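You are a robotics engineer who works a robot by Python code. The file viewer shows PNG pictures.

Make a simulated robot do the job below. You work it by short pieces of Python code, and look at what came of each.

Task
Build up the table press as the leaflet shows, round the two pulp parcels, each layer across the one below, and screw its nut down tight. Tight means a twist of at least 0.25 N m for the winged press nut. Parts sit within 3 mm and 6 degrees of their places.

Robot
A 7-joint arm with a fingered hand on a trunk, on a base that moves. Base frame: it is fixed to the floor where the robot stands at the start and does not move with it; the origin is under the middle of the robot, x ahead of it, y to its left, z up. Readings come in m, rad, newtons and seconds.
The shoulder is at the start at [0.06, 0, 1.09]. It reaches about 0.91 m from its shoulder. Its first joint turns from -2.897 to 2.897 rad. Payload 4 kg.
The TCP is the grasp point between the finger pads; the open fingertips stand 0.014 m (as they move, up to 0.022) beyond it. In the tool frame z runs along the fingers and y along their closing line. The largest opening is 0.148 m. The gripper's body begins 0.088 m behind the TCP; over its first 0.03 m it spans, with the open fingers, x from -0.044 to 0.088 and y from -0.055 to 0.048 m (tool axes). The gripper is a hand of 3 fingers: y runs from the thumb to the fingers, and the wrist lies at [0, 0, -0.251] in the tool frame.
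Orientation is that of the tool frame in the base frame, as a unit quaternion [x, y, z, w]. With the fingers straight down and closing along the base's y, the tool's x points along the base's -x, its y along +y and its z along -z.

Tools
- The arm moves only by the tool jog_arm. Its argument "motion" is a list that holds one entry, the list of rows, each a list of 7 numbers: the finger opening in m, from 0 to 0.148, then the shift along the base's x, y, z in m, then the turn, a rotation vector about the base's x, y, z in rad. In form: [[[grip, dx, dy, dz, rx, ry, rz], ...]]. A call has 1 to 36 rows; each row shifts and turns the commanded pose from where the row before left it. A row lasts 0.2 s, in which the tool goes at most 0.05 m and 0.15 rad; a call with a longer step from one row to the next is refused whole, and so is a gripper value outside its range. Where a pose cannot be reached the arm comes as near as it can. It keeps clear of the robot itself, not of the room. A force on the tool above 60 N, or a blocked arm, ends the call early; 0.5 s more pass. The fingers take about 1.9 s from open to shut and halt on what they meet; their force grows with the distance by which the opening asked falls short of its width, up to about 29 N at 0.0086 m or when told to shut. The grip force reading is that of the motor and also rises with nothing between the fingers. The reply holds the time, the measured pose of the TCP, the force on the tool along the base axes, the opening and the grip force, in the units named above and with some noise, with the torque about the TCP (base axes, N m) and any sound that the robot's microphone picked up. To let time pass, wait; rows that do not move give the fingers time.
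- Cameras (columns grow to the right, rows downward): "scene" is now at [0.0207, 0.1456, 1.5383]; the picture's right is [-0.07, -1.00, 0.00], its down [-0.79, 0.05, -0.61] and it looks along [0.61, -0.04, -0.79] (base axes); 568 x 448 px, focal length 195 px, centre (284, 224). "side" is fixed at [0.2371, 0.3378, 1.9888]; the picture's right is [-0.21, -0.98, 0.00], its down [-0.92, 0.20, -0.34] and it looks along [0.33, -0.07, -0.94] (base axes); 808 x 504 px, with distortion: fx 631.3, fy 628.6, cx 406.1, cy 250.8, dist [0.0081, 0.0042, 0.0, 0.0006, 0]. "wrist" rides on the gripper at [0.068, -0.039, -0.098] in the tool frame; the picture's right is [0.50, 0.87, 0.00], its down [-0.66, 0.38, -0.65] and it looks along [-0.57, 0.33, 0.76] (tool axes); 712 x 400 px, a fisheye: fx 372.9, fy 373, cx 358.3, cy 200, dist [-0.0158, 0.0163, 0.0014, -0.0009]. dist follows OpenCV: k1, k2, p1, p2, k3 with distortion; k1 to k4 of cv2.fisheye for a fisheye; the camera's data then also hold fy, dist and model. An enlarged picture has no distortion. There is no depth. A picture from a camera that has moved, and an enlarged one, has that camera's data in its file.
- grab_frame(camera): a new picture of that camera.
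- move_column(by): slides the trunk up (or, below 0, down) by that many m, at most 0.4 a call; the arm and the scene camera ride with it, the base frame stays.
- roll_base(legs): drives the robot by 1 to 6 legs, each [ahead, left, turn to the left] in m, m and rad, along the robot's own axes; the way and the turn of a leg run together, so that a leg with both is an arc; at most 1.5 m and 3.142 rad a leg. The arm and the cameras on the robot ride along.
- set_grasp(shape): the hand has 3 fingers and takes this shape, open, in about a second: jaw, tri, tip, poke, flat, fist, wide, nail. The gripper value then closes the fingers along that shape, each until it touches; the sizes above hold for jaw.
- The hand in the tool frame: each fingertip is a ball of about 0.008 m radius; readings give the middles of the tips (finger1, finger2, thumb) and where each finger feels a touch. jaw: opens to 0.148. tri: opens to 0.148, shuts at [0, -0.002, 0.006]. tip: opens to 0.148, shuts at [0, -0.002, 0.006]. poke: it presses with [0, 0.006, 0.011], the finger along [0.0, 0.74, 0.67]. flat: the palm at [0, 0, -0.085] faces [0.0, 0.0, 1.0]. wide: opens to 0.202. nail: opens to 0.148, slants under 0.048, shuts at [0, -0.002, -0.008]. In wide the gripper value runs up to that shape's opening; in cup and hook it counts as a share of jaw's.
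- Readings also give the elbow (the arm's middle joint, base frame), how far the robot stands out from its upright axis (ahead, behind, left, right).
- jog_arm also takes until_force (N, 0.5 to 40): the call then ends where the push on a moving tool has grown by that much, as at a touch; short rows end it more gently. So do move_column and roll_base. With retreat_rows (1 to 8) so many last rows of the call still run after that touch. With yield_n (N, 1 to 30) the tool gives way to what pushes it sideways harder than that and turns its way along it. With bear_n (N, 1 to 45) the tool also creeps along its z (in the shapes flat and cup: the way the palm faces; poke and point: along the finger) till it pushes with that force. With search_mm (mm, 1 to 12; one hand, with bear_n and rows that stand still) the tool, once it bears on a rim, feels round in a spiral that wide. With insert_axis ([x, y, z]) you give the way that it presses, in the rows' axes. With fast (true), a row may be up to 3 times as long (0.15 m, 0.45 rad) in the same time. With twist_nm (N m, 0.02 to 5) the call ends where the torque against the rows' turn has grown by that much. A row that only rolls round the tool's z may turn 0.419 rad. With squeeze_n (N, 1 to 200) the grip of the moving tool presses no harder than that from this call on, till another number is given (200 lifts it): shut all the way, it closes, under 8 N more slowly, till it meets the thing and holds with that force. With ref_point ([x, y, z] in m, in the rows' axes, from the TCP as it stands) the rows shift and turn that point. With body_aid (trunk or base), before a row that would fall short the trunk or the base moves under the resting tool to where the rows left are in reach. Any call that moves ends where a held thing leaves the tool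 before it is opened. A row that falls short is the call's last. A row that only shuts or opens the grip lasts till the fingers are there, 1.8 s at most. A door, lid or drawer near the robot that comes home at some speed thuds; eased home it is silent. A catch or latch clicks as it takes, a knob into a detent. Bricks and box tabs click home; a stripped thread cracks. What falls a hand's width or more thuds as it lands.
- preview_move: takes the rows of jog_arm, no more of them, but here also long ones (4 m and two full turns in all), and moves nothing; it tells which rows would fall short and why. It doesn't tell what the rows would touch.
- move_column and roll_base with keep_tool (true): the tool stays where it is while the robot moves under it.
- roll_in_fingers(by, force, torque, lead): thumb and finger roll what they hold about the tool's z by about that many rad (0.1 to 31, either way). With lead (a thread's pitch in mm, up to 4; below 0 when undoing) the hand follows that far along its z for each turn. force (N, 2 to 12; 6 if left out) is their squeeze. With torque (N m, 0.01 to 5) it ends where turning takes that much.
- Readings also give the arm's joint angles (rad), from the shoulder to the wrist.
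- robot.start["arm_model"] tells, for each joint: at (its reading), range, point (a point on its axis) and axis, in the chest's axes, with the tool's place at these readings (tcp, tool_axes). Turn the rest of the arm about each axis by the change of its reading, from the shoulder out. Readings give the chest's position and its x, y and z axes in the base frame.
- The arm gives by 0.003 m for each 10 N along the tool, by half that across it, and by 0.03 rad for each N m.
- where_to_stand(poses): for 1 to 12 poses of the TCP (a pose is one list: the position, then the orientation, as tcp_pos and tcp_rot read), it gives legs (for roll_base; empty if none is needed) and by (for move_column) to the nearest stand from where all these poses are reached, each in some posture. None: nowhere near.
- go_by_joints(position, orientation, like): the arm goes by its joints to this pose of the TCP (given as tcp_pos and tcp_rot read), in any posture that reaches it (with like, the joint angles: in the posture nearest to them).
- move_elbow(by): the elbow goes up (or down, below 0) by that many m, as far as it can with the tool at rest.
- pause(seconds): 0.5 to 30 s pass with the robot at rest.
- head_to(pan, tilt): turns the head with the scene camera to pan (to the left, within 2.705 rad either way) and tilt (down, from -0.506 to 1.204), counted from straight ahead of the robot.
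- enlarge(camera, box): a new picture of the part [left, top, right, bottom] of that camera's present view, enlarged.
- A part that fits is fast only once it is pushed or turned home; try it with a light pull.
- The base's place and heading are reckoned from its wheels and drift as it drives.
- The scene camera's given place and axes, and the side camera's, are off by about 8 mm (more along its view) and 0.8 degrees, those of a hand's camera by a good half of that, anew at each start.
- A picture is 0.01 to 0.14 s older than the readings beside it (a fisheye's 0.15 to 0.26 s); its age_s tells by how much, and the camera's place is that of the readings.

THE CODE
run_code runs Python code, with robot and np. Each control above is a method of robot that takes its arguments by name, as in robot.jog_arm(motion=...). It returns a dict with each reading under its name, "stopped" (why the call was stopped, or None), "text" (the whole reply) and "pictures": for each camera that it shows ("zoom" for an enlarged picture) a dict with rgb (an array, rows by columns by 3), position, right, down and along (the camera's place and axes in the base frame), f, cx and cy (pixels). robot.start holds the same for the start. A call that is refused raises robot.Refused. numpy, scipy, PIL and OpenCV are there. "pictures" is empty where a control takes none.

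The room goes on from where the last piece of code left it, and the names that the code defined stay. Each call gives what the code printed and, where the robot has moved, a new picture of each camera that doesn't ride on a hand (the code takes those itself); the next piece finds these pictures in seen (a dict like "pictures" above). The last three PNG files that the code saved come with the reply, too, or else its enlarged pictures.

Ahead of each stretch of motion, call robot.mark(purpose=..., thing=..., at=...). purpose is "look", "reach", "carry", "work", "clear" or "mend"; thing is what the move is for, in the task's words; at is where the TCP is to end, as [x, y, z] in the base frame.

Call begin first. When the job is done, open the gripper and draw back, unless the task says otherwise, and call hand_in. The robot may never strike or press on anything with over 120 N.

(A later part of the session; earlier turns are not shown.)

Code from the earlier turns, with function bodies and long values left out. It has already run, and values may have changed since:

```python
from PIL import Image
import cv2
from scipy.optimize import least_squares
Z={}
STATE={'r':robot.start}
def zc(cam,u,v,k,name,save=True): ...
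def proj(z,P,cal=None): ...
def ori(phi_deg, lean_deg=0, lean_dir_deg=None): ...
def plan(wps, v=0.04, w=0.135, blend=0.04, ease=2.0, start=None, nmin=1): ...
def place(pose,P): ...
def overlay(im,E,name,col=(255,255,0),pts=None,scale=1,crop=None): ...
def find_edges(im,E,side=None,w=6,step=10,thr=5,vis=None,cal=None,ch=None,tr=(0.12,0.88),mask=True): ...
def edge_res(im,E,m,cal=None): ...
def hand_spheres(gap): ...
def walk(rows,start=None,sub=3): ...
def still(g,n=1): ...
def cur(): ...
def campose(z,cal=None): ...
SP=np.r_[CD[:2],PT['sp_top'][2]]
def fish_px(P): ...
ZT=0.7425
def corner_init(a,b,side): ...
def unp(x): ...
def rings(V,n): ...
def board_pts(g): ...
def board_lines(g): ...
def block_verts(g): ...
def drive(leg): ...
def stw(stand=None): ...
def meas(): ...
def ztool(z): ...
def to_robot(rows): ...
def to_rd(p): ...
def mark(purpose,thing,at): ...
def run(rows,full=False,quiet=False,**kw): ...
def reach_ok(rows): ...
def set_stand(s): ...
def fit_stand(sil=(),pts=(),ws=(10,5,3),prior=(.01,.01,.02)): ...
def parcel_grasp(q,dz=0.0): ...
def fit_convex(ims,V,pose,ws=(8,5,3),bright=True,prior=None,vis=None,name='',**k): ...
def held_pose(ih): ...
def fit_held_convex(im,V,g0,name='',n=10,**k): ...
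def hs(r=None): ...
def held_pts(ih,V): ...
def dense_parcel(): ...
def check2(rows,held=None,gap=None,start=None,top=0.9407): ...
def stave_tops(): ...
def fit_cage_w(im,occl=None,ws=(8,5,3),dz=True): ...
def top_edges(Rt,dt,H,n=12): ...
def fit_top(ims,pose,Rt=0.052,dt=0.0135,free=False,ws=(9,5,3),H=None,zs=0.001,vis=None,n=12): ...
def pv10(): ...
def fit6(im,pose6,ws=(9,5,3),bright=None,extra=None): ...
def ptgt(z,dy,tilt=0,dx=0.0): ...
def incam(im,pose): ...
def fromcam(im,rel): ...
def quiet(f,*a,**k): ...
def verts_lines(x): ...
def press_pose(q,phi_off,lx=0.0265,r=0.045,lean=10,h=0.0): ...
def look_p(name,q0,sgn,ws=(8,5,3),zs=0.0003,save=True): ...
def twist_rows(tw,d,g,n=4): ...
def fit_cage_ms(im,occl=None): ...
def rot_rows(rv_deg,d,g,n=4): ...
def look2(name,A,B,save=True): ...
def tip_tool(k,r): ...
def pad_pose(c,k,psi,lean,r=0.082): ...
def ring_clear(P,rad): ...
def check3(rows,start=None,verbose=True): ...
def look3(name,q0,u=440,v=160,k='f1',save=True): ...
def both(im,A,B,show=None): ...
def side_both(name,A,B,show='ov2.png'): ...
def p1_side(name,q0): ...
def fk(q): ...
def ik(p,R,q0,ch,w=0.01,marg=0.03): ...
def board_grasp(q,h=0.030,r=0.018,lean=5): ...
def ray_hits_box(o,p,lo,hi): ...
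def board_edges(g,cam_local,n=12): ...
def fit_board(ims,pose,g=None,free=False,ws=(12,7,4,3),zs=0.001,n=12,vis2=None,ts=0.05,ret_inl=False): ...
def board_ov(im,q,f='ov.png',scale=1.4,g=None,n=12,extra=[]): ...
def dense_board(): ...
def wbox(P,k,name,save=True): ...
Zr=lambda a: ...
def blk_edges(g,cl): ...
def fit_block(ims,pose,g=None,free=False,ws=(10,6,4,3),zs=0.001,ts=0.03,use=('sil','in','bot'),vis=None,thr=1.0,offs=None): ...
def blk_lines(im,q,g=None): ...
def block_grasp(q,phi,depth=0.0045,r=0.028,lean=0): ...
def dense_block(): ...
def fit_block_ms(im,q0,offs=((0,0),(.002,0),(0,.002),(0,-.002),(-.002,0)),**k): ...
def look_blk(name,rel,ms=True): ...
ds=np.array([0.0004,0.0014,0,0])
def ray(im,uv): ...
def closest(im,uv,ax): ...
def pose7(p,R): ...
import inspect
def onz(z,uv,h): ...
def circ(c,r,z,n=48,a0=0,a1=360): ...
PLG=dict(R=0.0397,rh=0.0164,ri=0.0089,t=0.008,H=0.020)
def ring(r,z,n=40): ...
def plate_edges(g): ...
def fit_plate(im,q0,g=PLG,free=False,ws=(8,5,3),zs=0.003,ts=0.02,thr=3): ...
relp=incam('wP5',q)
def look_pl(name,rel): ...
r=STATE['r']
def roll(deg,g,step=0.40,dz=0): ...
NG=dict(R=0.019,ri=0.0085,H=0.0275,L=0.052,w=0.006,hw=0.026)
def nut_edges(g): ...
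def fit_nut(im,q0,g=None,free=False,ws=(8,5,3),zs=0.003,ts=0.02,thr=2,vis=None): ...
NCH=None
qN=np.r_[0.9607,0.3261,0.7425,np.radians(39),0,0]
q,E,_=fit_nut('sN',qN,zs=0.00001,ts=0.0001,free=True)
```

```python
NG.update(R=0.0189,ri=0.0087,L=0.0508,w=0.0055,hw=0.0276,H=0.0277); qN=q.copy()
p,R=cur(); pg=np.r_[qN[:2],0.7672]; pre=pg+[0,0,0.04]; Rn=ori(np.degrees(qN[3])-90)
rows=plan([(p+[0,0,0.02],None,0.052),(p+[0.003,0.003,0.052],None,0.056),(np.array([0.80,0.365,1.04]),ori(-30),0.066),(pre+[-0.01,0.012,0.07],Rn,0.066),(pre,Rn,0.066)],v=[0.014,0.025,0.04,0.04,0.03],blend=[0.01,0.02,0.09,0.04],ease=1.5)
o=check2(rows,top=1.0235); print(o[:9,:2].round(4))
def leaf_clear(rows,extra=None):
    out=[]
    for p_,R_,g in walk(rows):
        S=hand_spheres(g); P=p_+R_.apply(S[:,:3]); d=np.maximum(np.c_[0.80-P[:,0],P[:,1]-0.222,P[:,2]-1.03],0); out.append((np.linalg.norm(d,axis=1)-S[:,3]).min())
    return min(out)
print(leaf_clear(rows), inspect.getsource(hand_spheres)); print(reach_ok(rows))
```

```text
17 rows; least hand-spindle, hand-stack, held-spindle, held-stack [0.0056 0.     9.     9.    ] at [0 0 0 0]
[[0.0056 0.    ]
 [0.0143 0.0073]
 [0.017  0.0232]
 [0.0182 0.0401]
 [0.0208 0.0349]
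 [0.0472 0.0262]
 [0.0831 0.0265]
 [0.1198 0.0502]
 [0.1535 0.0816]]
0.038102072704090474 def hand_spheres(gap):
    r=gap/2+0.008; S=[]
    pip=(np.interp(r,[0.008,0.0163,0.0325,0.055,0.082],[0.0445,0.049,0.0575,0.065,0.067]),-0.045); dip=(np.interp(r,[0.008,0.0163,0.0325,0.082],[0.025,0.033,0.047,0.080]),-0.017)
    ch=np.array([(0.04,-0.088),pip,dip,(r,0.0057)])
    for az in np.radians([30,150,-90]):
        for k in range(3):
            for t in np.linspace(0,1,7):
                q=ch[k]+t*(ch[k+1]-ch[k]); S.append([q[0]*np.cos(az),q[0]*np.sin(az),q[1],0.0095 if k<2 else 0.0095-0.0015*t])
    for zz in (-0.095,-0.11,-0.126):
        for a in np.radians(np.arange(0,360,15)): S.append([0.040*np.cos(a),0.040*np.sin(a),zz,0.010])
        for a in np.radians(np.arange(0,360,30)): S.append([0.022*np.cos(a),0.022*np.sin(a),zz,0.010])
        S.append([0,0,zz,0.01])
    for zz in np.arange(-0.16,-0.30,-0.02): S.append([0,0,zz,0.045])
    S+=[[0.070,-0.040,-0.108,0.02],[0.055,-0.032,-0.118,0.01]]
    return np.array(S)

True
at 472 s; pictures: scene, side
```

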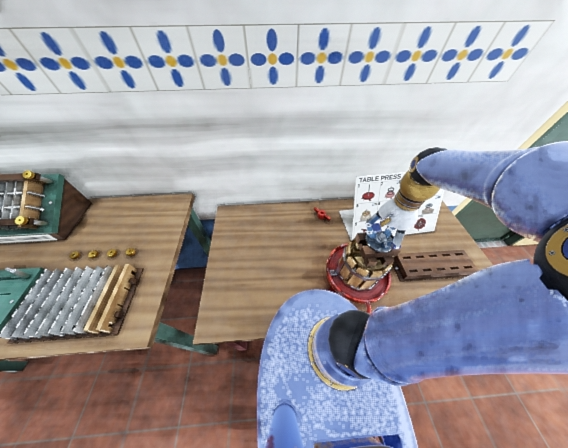

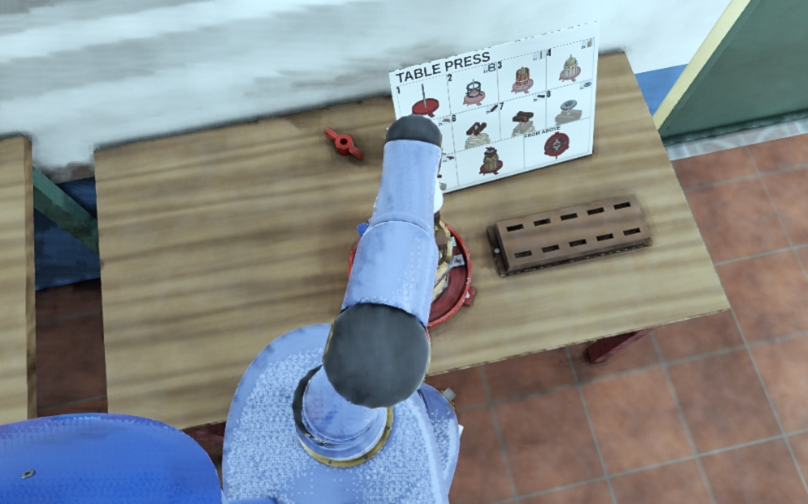

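```python
mark('clear','pressure plate',p+[0,0,0.05])
r=run([[0.048,0,0,0,0,0,0],[0.048,0,0,0.0005,0,0,0]],quiet=True); hs()
if r.get('touch') is None or all(t is None or t[2]>0.011 for t in r['touch']):
    p,R=cur()
    rows=plan([(p+[0,0,0.02],None,0.052),(p+[0.003,0.003,0.052],None,0.056),(np.array([0.80,0.365,1.04]),ori(-30),0.066),(pre+[-0.01,0.012,0.07],Rn,0.066),(pre,Rn,0.066)],v=[0.014,0.025,0.04,0.04,0.03],blend=[0.01,0.02,0.09,0.04],ease=1.5)
    mark('reach','winged press nut',pg)
    r=run(rows); print(meas()[0]-pre)
    zc('wrist',356,140,1.9,'wN1',save=False)
    q,E,_=fit_nut('wN1',qN,ts=0.003,zs=0.002,ws=(14,10,6,4,3))
    overlay('wN1',list(E),'ov.png',scale=1.4)
    zc('side',411,232,7,'sP7')
```

```text
473.8 None gap 0.0493 gf 0.0 [[0.0279, 0.0158, 0.0066], [-0.0277, 0.0166, 0.006], [0.0008, -0.0316, 0.0064]] touch [[0.026, 0.0167, 0.015], [-0.0273, 0.0158, 0.0152], None] F [0.0, 0.4, 3.4] [-0.02, -0.02, 0.04]
t 477.6 stop None | tcp [0.9568 0.3221 0.8058] phi -50.74 zaxis [-0.0057 -0.002  -1.    ] | F [0.1, -0.9, 0.3] M [0.03, 0.03, 0.01] gap 0.0663 gf 0.0
[-0.0011  0.0003 -0.0014]
wN1 nut [0.9587 0.3225 0.7376] [39.   -0.01 -0.03]  n 122 inl 92
at 478 s; pictures: scene, side, ov.png, sP7.png
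```

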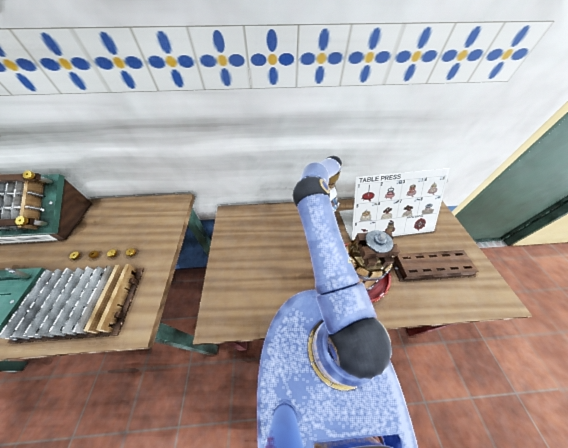

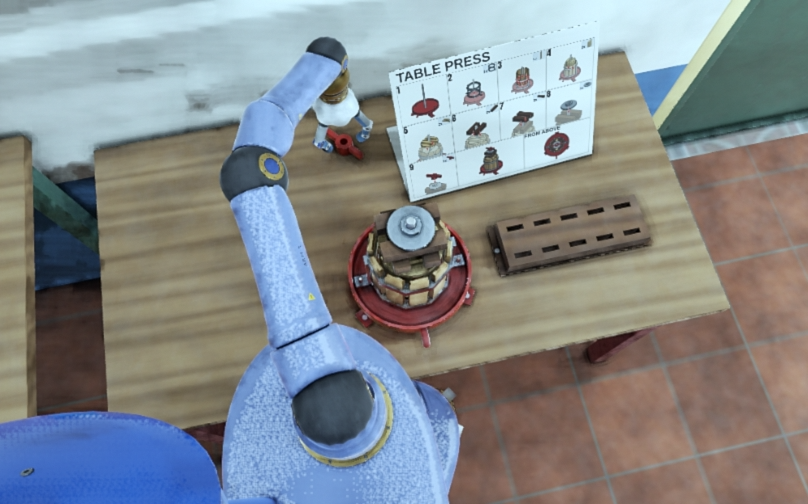

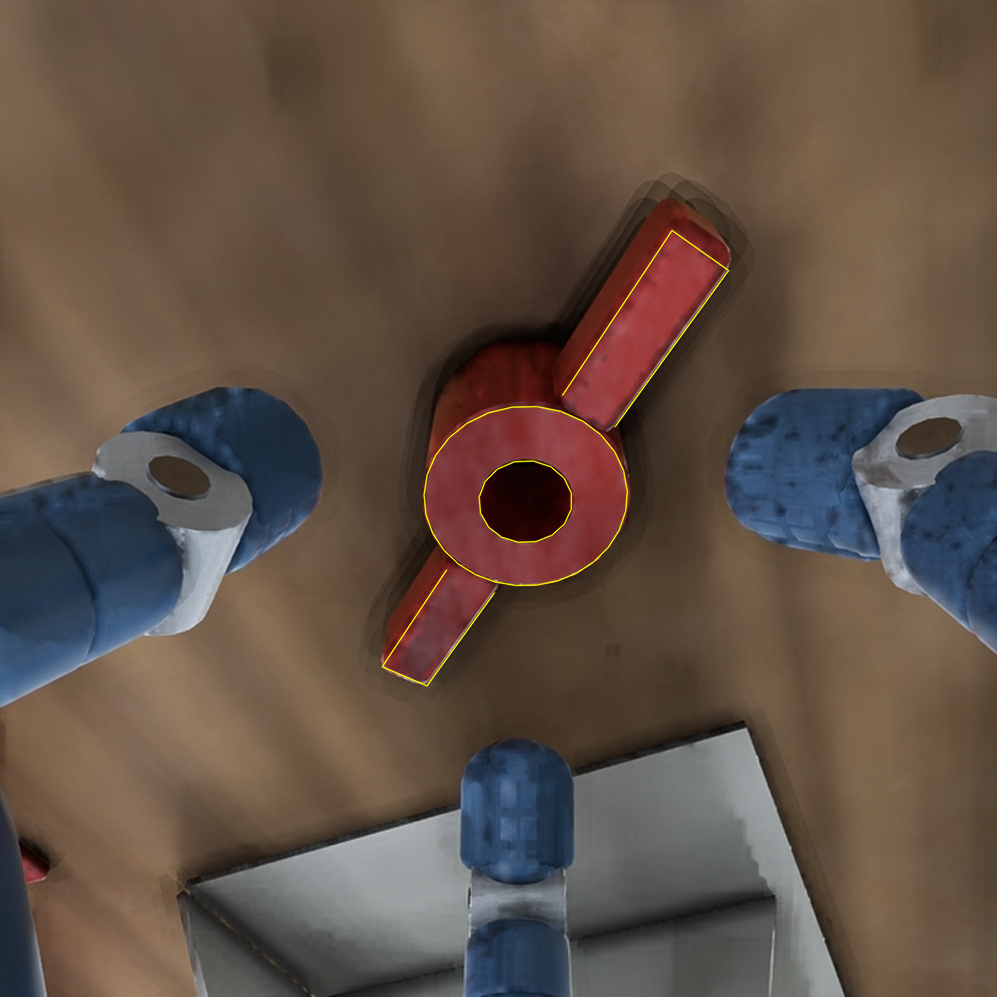

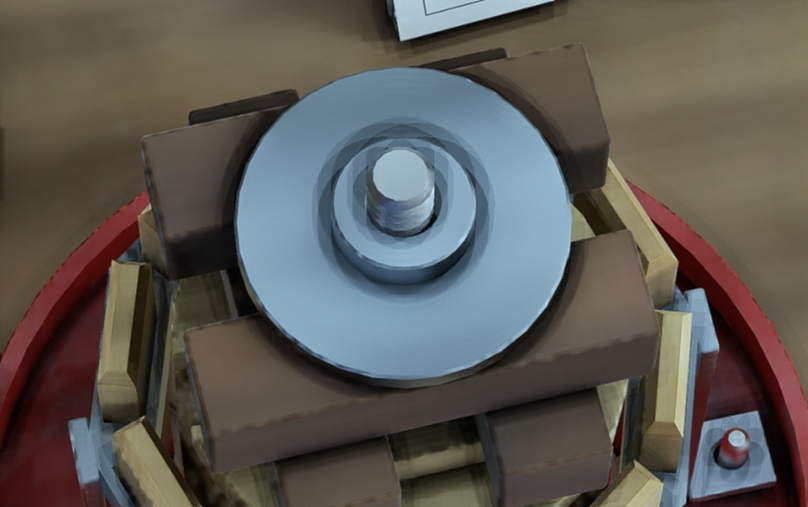

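```python
qN=q.copy(); pg=np.array([0.9591,0.3234,0.7645])
mark('reach','winged press nut',pg)
r=run(plan([(pg,ori(-51),0.064)],v=0.014,ease=2)+still(0.064,1),quiet=True); hs(); print(meas()[0]-pg)
zc('wrist',356,150,1.8,'wN2',save=False)
q,E,_=fit_nut('wN2',np.r_[pg[:2],0.74,qN[3],0,0],ts=0.003,zs=0.003,ws=(14,10,6,4,3))
overlay('wN2',list(E),'ov.png',scale=1.4); pm,Rm=meas(); print('nut top in tool',Rm.inv().apply(place(q,[0,0,NG['H']])-pm))
```

```text
479.3 None gap 0.0659 gf 0.1 [[0.0349, 0.0192, 0.0061], [-0.0352, 0.0208, 0.006], [-0.0004, -0.0409, 0.0065]] touch None F [0.6, 0.6, -0.5] [-0.01, -0.01, -0.03]
[ 0.0008 -0.0009 -0.0013]
wN2 nut [0.9585 0.3228 0.7423] [38.94  0.03 -0.01]  n 133 inl 89
nut top in tool [-0.0009 -0.0011 -0.0068]
at 479 s; pictures: scene, side, ov.png
```

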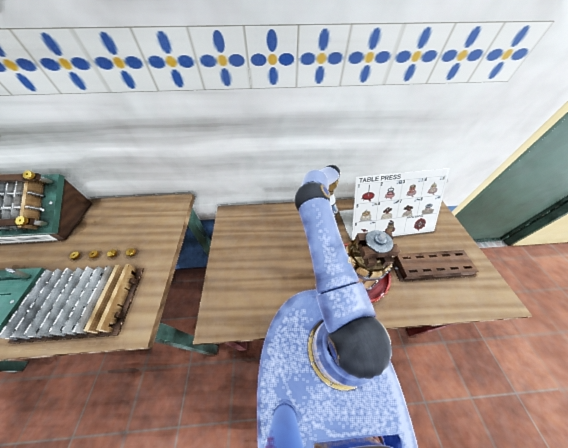

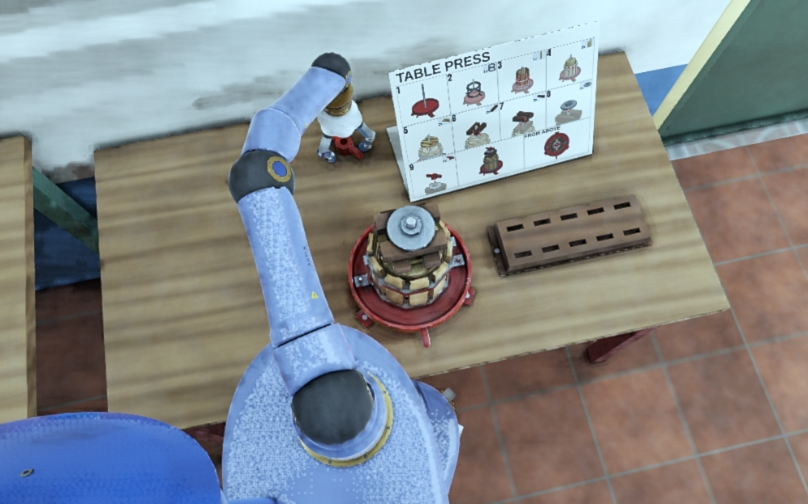

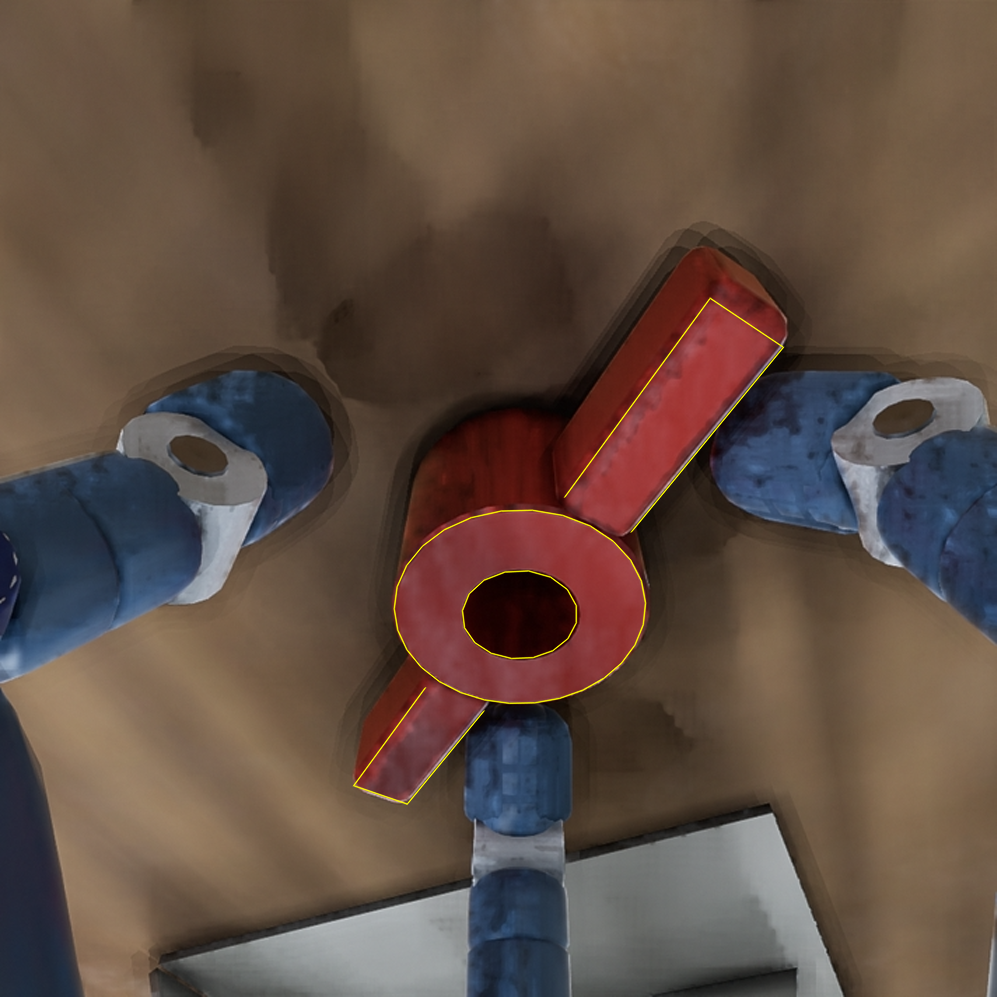

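```python
r=run(still(0.028,5),quiet=True,squeeze_n=14); hs()
zc('wrist',356,150,1.8,'wN3',save=False)
q,E,_=fit_nut('wN3',q,ts=0.01,zs=0.003,ws=(14,10,6,4,3))
overlay('wN3',list(E),'ov.png',scale=1.4); pm,Rm=meas(); print('nut top in tool',Rm.inv().apply(place(q,[0,0,NG['H']])-pm))
```

```text
481.0 None gap 0.0367 gf 14.5 [[0.0199, 0.0125, 0.004], [-0.0201, 0.0118, 0.0039], [-0.0001, -0.0246, 0.004]] touch [[0.0164, 0.009, 0.0051], [-0.0152, 0.0088, 0.0038], [-0.0001, -0.02, 0.0054]] F [0.09, -0.07, -0.06] [0.04, 0.03, -0.02]
wN3 nut [0.959  0.3235 0.7428] [38.77  0.44 -0.55]  n 115 inl 79
nut top in tool [-0.0003 -0.0014 -0.0078]
at 481 s; pictures: scene, side, ov.png
```

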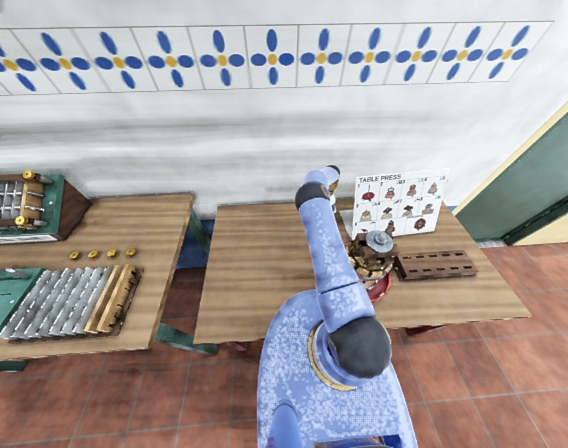

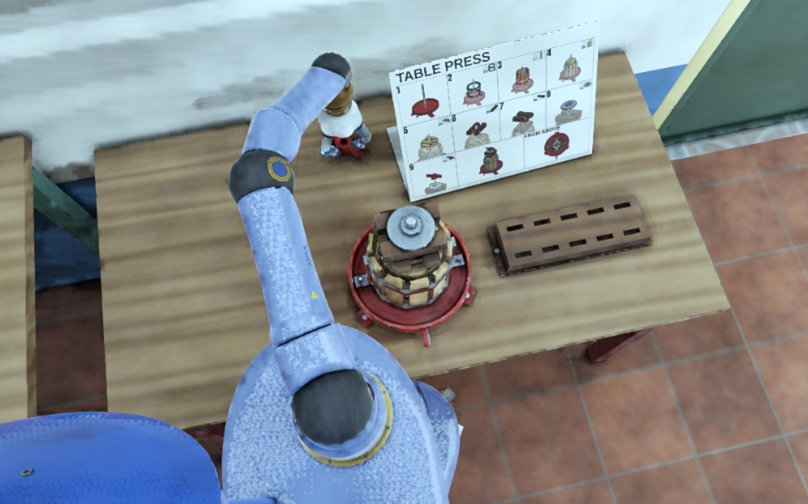

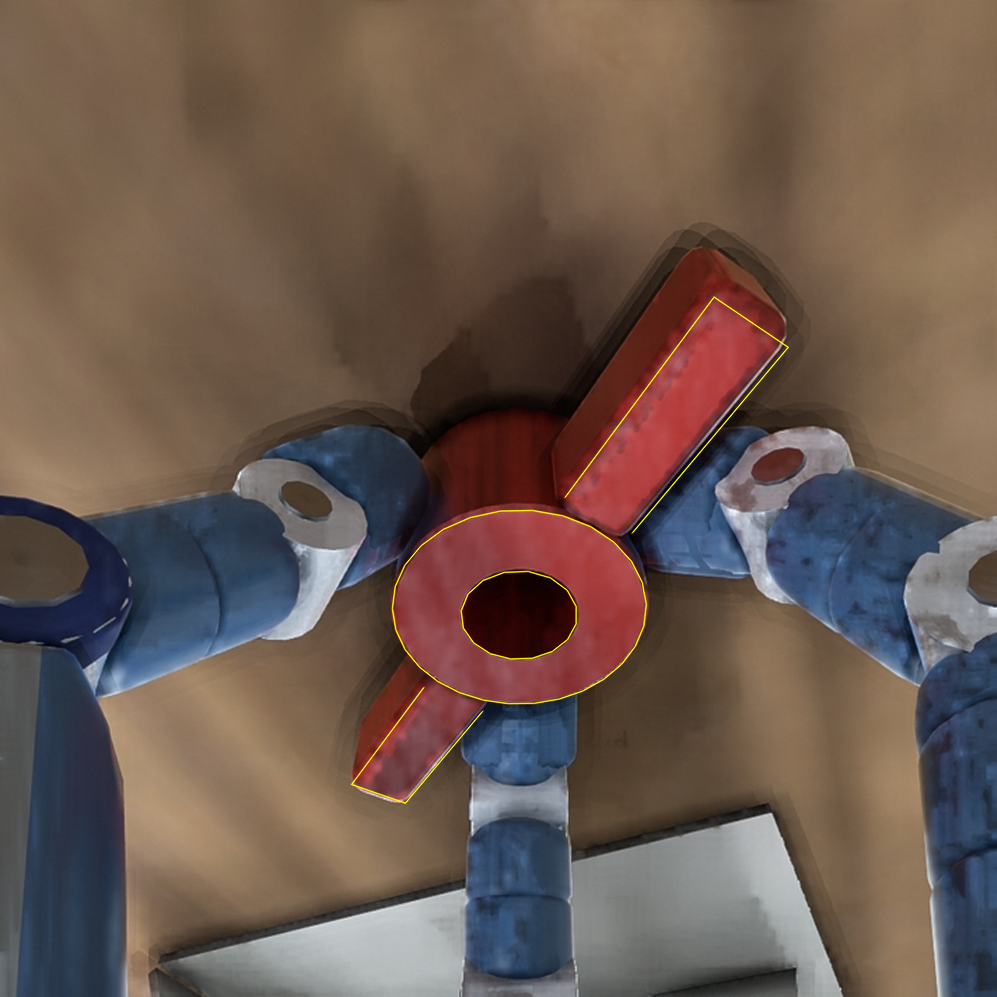

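```python
reln=incam('wN3',q)
ihN=np.array([0.0001,-0.0013,0.0207]); PHI0=160; Rt=ori(PHI0)
S4=SP[:2]+[0.0003,-0.0002]
hov=np.r_[S4,SP[2]+0.010]-Rt.apply(ihN); print(hov)
H=np.concatenate([ring(0.019,0)[:,0],ring(0.01,0)[:,0],[[x,y,-0.012] for x in np.linspace(-0.052,0.052,15) for y in (-.006,.006)]])+ihN
p,R=cur()
rows=plan([(p+[-0.005,0.008,0.06],ori(-40),0.028),(np.array([0.87,0.37,0.97]),ori(20),0.028),(np.array([0.74,0.335,1.10]),ori(90),0.028),(hov+[0.006,0.005,0.025],ori(150),0.028),(hov,Rt,0.028)],v=[0.022,0.036,0.036,0.03,0.012],w=0.142,blend=[0.03,0.08,0.06,0.02],ease=2)
o=check2(rows,H,gap=0.037,top=1.035); print(o[-14:].round(4)); print(leaf_clear(rows),reach_ok(rows),np.abs(np.array(rows)[:,4:]).max())
```

```text
[0.6265 0.2502 1.0815]
31 rows; least hand-spindle, hand-stack, held-spindle, held-stack [0.0225 0.0328 0.0101 0.0258] at [30 30 30 30]
[[0.1301 0.065  0.1325 0.0596]
 [0.1228 0.0594 0.1139 0.0492]
 [0.1148 0.0553 0.0959 0.046 ]
 [0.1054 0.0534 0.0802 0.0442]
 [0.0906 0.0514 0.0664 0.0431]
 [0.0753 0.0514 0.0546 0.0442]
 [0.0605 0.0536 0.0465 0.0466]
 [0.0486 0.0547 0.0445 0.0477]
 [0.0419 0.0555 0.0364 0.0485]
 [0.0409 0.0563 0.034  0.0493]
 [0.0378 0.0527 0.03   0.0457]
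 [0.0312 0.0438 0.021  0.0368]
 [0.0251 0.0355 0.0128 0.0285]
 [0.0225 0.0328 0.0101 0.0258]]
0.04325316874333821 True 0.13753459775459576
at 481 s; pictures: scene, side
```

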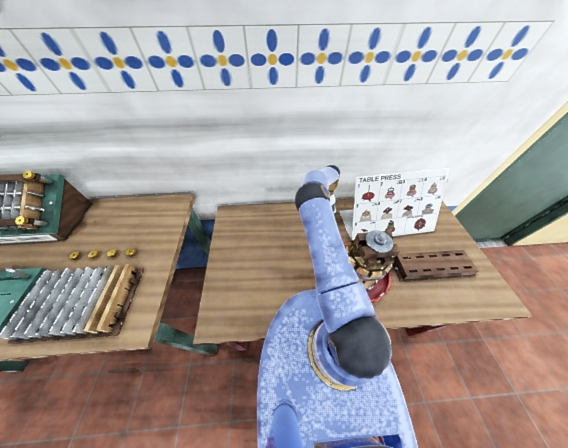

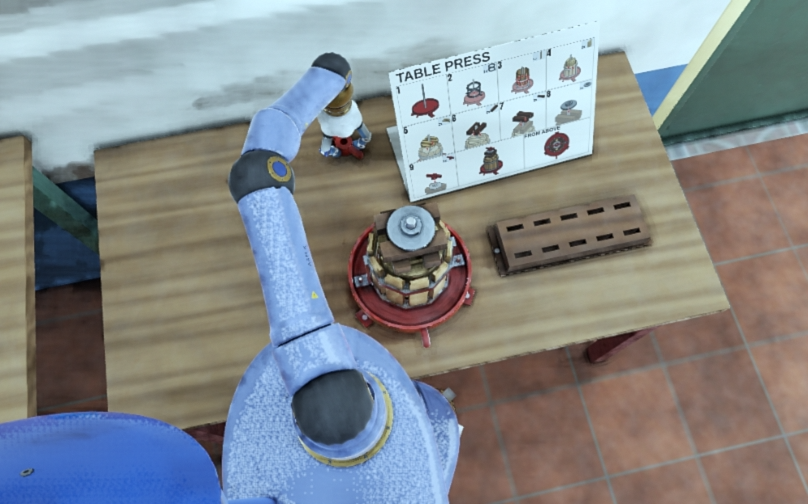

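```python
mark('carry','winged press nut',hov-[0,0,0.01])
r=run(rows+still(0.028,2)); hs(); print(meas()[0]-hov, r['joint angles'], r["joints allow a turn about the tool's z of"], r['elbow'])
zc('wrist',356,150,1.8,'wN4',save=False)
q0=fromcam('wN4',reln)
q,E,_=fit_nut('wN4',q0,ts=0.01,zs=0.002,ws=(8,6,4,3))
qp0=np.r_[S4,1.0152,0,0,0]
overlay('wN4',list(E)+list(place(qp0,plate_edges(PLG)))+list(place(q,ring(0.019,0,28))),'ov.png',scale=1.4)
zc('scene',385,235,6,'cN4')
```

```text
t 487.7 stop None | tcp [0.6245 0.2447 1.0817] phi 160.05 zaxis [-0.0005 -0.0028 -1.    ] | F [0.1, 0.9, -2.2] M [0.02, 0.01, 0.02] gap 0.0369 gf 13.8
487.7 None gap 0.0369 gf 13.8 [[0.0213, 0.0118, 0.0056], [-0.019, 0.0103, 0.004], [-0.0001, -0.0246, 0.004]] touch [[0.0184, 0.0066, 0.005], [-0.0158, 0.0066, 0.0047], [0.0011, -0.0204, 0.004]] F [-0.25, 0.5, -2.82] [0.02, 0.01, 0.02]
[ 0.0006 -0.002   0.0002] [-0.799, -0.318, -1.157, 2.091, -0.312, 1.199, -3.014] [6.283, -0.873] [0.3227, 0.3285, 1.4162]
wN4 nut [0.6294 0.2488 1.0592] [-110.18   -0.55   -0.3 ]  n 105 inl 70
at 488 s; pictures: scene, side, ov.png, cN4.png
```

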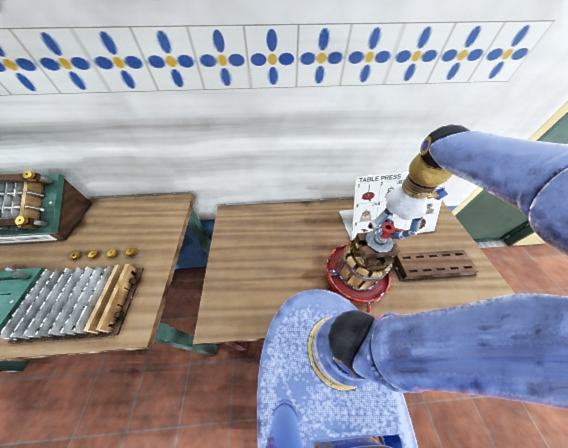

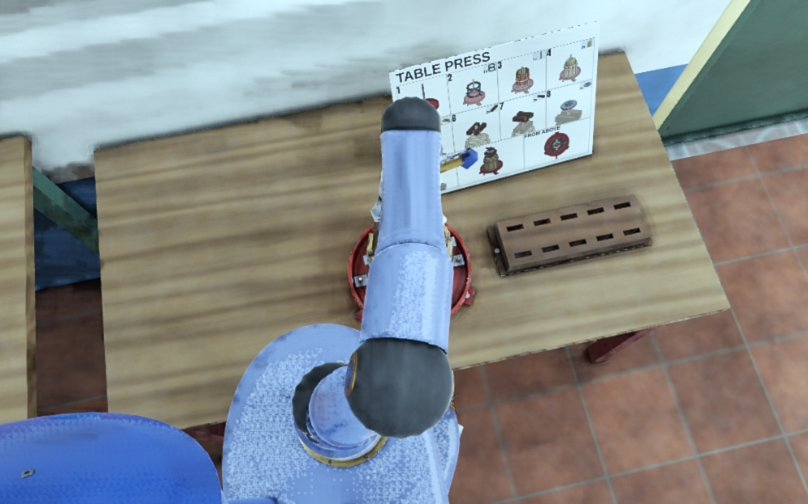

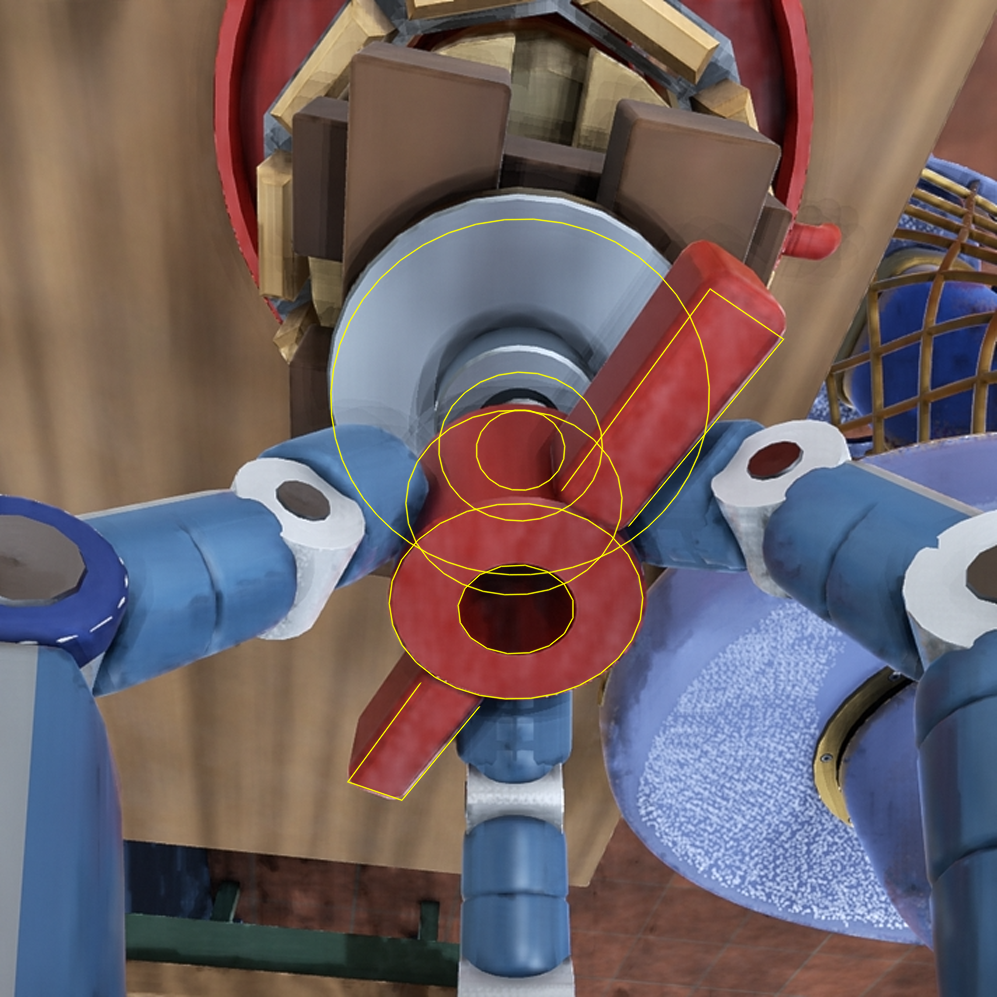

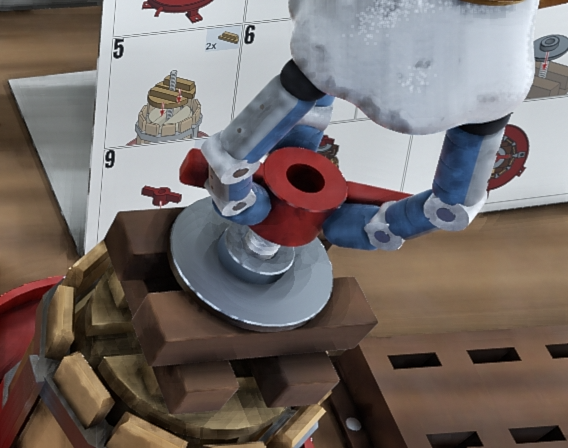

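```python
qn=q.copy()
def not_red(im):
    I=Z[im]['rgb'].astype(int); M=((I[...,0]-I[...,2])>45)&((I[...,0]-I[...,1])>45); M=cv2.dilate(M.astype(np.uint8),np.ones((13,13)))>0
    def vis(p,tc):
        u=proj(im,p); return not M[int(np.clip(u[1],0,M.shape[0]-1)),int(np.clip(u[0],0,M.shape[1]-1))]
    return vis
def fit_plate2(im,q0,ws=(12,8,5,3),vis=None,zfree=False,thr=3):
    x=np.array(q0[:3],float); z0=x[2]
    E=lambda x:place(np.r_[x[:2],x[2] if zfree else z0,0,0,0],plate_edges(PLG))
    for w in ws:
        m=find_edges(im,E(x),None,w=w,step=6,thr=thr,tr=(0.25,0.75),vis=vis)
        s=least_squares(lambda x:np.r_[edge_res(im,E(x),m),(x[2]-z0)/0.004],x,loss='cauchy',f_scale=max(.6,w/6),x_scale=.001); x=s.x
    print(im,'plate',x,'n',len(m),'inl',int((np.abs(s.fun)<0.9).sum())); return x,E(x)
xs,E=fit_plate2('sP7',np.r_[SP[:2]+ds[:2],1.0152]); overlay('sP7',list(E)+list(place(np.r_[SP[:2]+ds[:2],0,0],ring(0.0068,SP[2],20))),'a.png',scale=1.5); print('plate - spindle (side)',xs[:2]-SP[:2]-ds[:2])
vis=not_red('wN4'); vis2=lambda p,tc: vis(p,tc) and proj('wN4',p)[1]<300
xw,Ew=fit_plate2('wN4',np.r_[S4+[0,-0.0045],1.0152],vis=vis2)
xw2,Ew2=fit_plate2('wN4',xw,vis=vis2,zfree=True,ws=(5,3))
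cg=fit_cage_ms('wN4')
overlay('wN4',list(Ew)+list(place(qn,nut_edges(NG))),'ov.png',scale=1.4); print('nut-plate',qn[:3]-xw,qn[:3]-xw2)
```

```text
sP7 plate [0.6271 0.2499 1.0152] n 125 inl 97
plate - spindle (side) [-0.0007 -0.0014]
wN4 plate [0.6288 0.2458 1.0152] n 57 inl 42
wN4 plate [0.6286 0.2462 1.0132] n 59 inl 42
wN4 frame seen - model [ 0.0003 -0.0013  0.005  -0.0012] inl 28
nut-plate [0.0006 0.003  0.044 ] [0.0008 0.0026 0.0461]
at 488 s; pictures: a.png, ov.png
```

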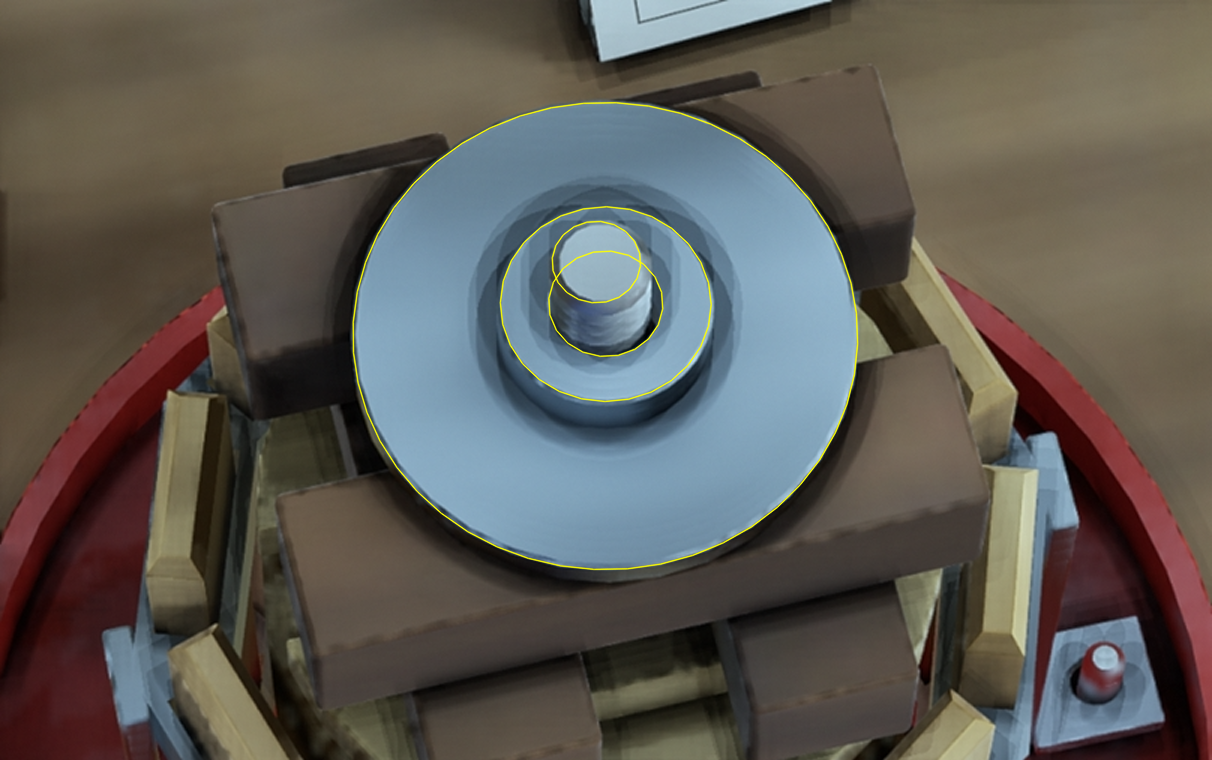

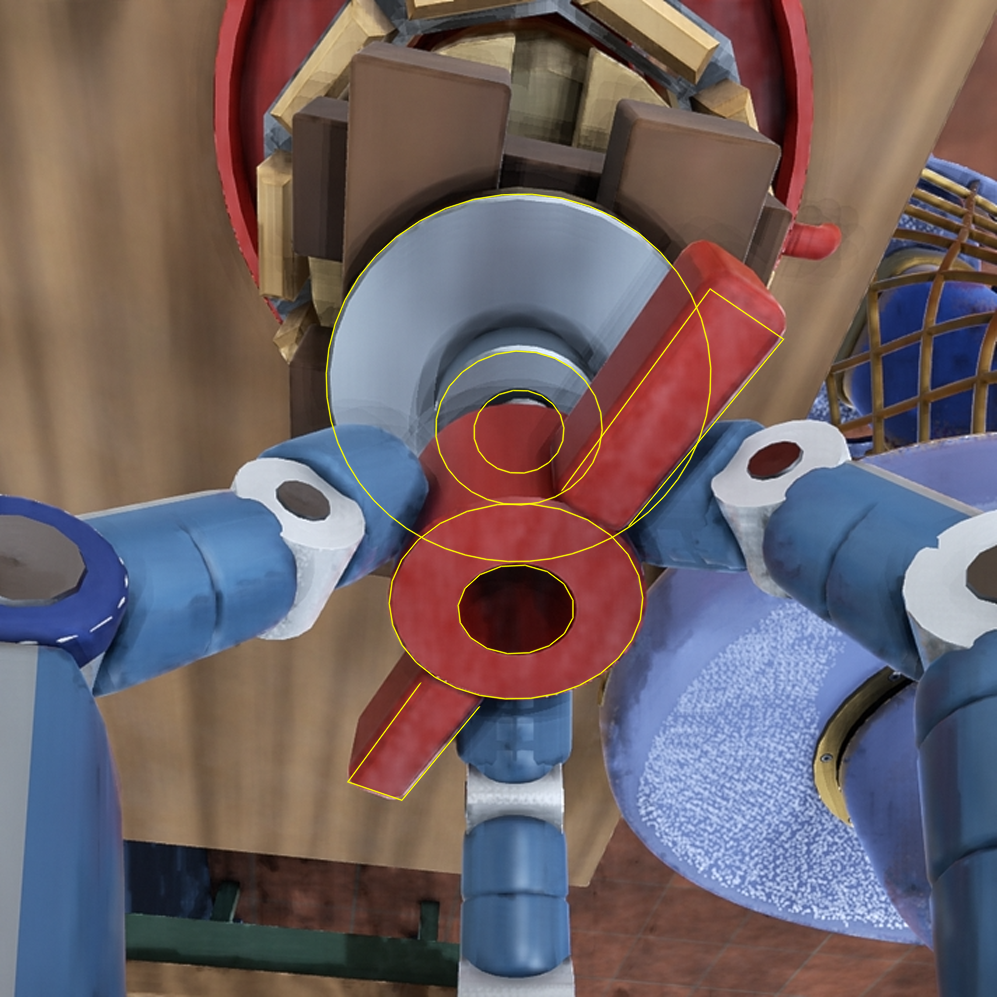

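```python
zc('scene',383,236,9,'cN5',save=False)
visc=not_red('cN5')
best=None
for dx in (-0.006,-0.003,0,0.003,0.006):
  for dy in (-0.006,-0.003,0,0.003,0.006):
    x0=np.r_[S4+[dx,dy],1.0152]; 
    x,E=quiet(fit_plate2,'cN5',x0,vis=visc,ws=(8,5,3)); m=find_edges('cN5',E,None,w=2,step=6,thr=3,tr=(0.25,0.75),vis=visc); n=int((np.abs(edge_res('cN5',E,m))<0.8).sum())
    if best is None or n>best[0]: best=(n,x,E)
n,xc,Ec=best; print(n,xc)
# nut top rings in the scene picture
def fit_ringtop(im,c0,ws=(8,5,3),ch=None):
    x=np.array(c0[:2]); z=c0[2]; E=lambda x:np.concatenate([ring(NG['R'],z,24),ring(NG['ri'],z,12)])+np.r_[x,0]
    for w in ws:
        m=find_edges(im,E(x),None,w=w,step=5,thr=2,tr=(0.25,0.75),ch=ch,mask=False)
        s=least_squares(lambda x:edge_res(im,E(x),m),x,loss='cauchy',f_scale=max(.6,w/6),x_scale=.001); x=s.x
    return np.r_[x,z],E(x),int((np.abs(s.fun)<0.9).sum())
zt=1.0592+NG['H']
cn,En,inl=fit_ringtop('cN5',np.r_[xc[:2]+[0.0006,0.002],zt],ch=(1,0,0)); print(cn,inl)
overlay('cN5',list(Ec)+list(En),'ov.png',scale=2)
cw,_,inl=fit_ringtop('wN4',place(qn,[0,0,NG['H']]),ws=(4,3),ch=(1,0,0)); print(cw,inl)
def cross(items):
    A=np.zeros((3,3));b=np.zeros(3)
    for im,c,ref,wt in items:
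        t=campose(Z[im])[1]; d=(c-t)/np.linalg.norm(c-t); P=(np.eye(3)-np.outer(d,d))*wt; A+=P; b+=P@(c-ref)
    return np.linalg.solve(A,b)
d=cross([('cN5',cn,xc,1),('wN4',cw,xw,2)]); print('nut top - plate bottom',d,'nut bottom above spindle top',d[2]+1.0152-NG['H']-SP[2])
```

```text
92 [0.6262 0.2499 1.0152]
[0.6294 0.248  1.0869] 43
[0.629  0.2491 1.0869] 44
nut top - plate bottom [0.0008 0.0006 0.0751] nut bottom above spindle top 0.011891830554775051
at 488 s; pictures: ov.png
```

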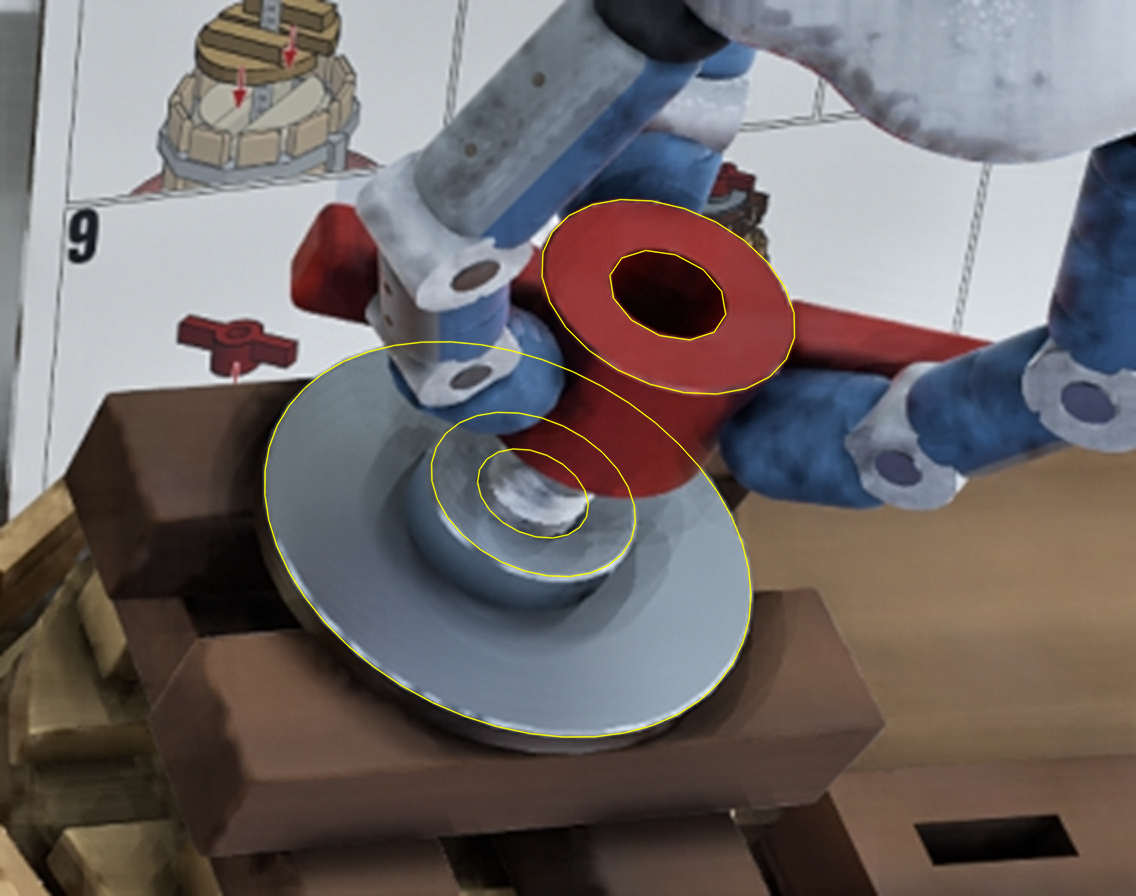

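```python
p,R=cur(); z0=meas()[0][2]
rows=plan([(p+[-0.0002,-0.0004,-0.008],None,0.028),(p+[-0.0002,-0.0004,-0.020],None,0.028)],v=[0.004,0.0015],blend=0.002,ease=1)
r=run(rows,until_force=3,full=True); hs(); print(meas()[0],meas()[0][2]-z0)
def look_nut(tag,zg=None,show=True):
    """nut top centre relative to the plate's bottom centre, from wrist and scene pictures"""
    w,c='wN'+tag,'cN'+tag
    zc('wrist',356,150,1.8,w,save=False); zc('scene',383,236,9,c,save=False)
    pm,Rm=meas(); q0=fromcam(w,reln)
    qn,En,_=quiet(fit_nut,w,q0,ts=0.02,zs=0.002,ws=(10,6,4,3)); ct=place(qn,[0,0,NG['H']])
    print('nut top (wrist)',ct,'in tool',Rm.inv().apply(ct-pm),'angles',np.degrees(qn[3:]).round(1))
    overlay(w,list(En),'ov.png',scale=1.2)
    Image.fromarray(Z[c]['rgb']).resize((1136,896),Image.LANCZOS).save('c.png')
    return qn
qn=look_nut('6')
```

```text
t 489.4 stop stopped in row 6: the force on the tool changed by as much as was asked; the commanded pose now lies on the row's line, as far along as the tool got | tcp [0.624  0.2453 1.072 ] phi 159.89 zaxis [-0.0005 -0.0028 -1.    ] | F [-1.1, 1.5, -2.6] M [0.05, -0.01, -0.01] gap 0.0369 gf 14.0
clock: 489.4
tcp_pos: [0.624, 0.2453, 1.072]
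tcp_rot: [-0.573, 0.82, -0.001, -0.001]
force: [-1.1, 1.5, -2.6]
moment: [0.05, -0.01, -0.01]
finger_gap: 0.0369
grasp_force: 14.0
shape: jaw
fingertips: [[0.019, 0.0112, 0.0047], [-0.0202, 0.0098, 0.0056], [-0.0001, -0.0246, 0.004]]
touch: [[0.017, 0.0072, 0.004], [-0.0167, 0.0064, 0.005], [0.0001, -0.02, 0.0046]]
joint angles: [-0.913, -0.408, -1.213, 2.117, -0.41, 1.206, -2.909]
elbow: [0.311, 0.299, 1.4065]
joints allow a turn about the tool's z of: [6.283, -0.873]
trunk travel left (down, up): [-0.528, 0.062]
robot x, y, heading: [0.3002, 0.4177, 0.001]
stands out: [0.39, 0.307, 0.328, 0.305]
chest position: [0.3015, 0.4154, 1.0928]
chest axes: [[1.0, -0.001, -0.0001], [0.001, 1.0, -0.0001], [0.0001, 0.0001, 1.0]]
head pan, tilt: [-0.068, 0.918]
stopped in row 6: the force on the tool changed by as much as was asked; the commanded pose now lies on the row's line, as far along as the tool got
489.4 stopped in row 6: the force on the tool changed by as much as was asked; the commanded pose now lies on the row's line, as far along as the tool got gap 0.0369 gf 14.0 [[0.019, 0.0112, 0.0047], [-0.0202, 0.0098, 0.0056], [-0.0001, -0.0246, 0.004]] touch [[0.017, 0.0072, 0.004], [-0.0167, 0.0064, 0.005], [0.0001, -0.02, 0.0046]] F [-1.1, 1.5, -2.6] [0.05, -0.01, -0.01]
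[0.6266 0.2488 1.072 ] -0.009700000000000042
nut top (wrist) [0.6267 0.2502 1.0781] in tool [-0.0014  0.0004 -0.0061] angles [-110.7   -0.1    0.2]
at 489 s; pictures: scene, side, ov.png, c.png
```

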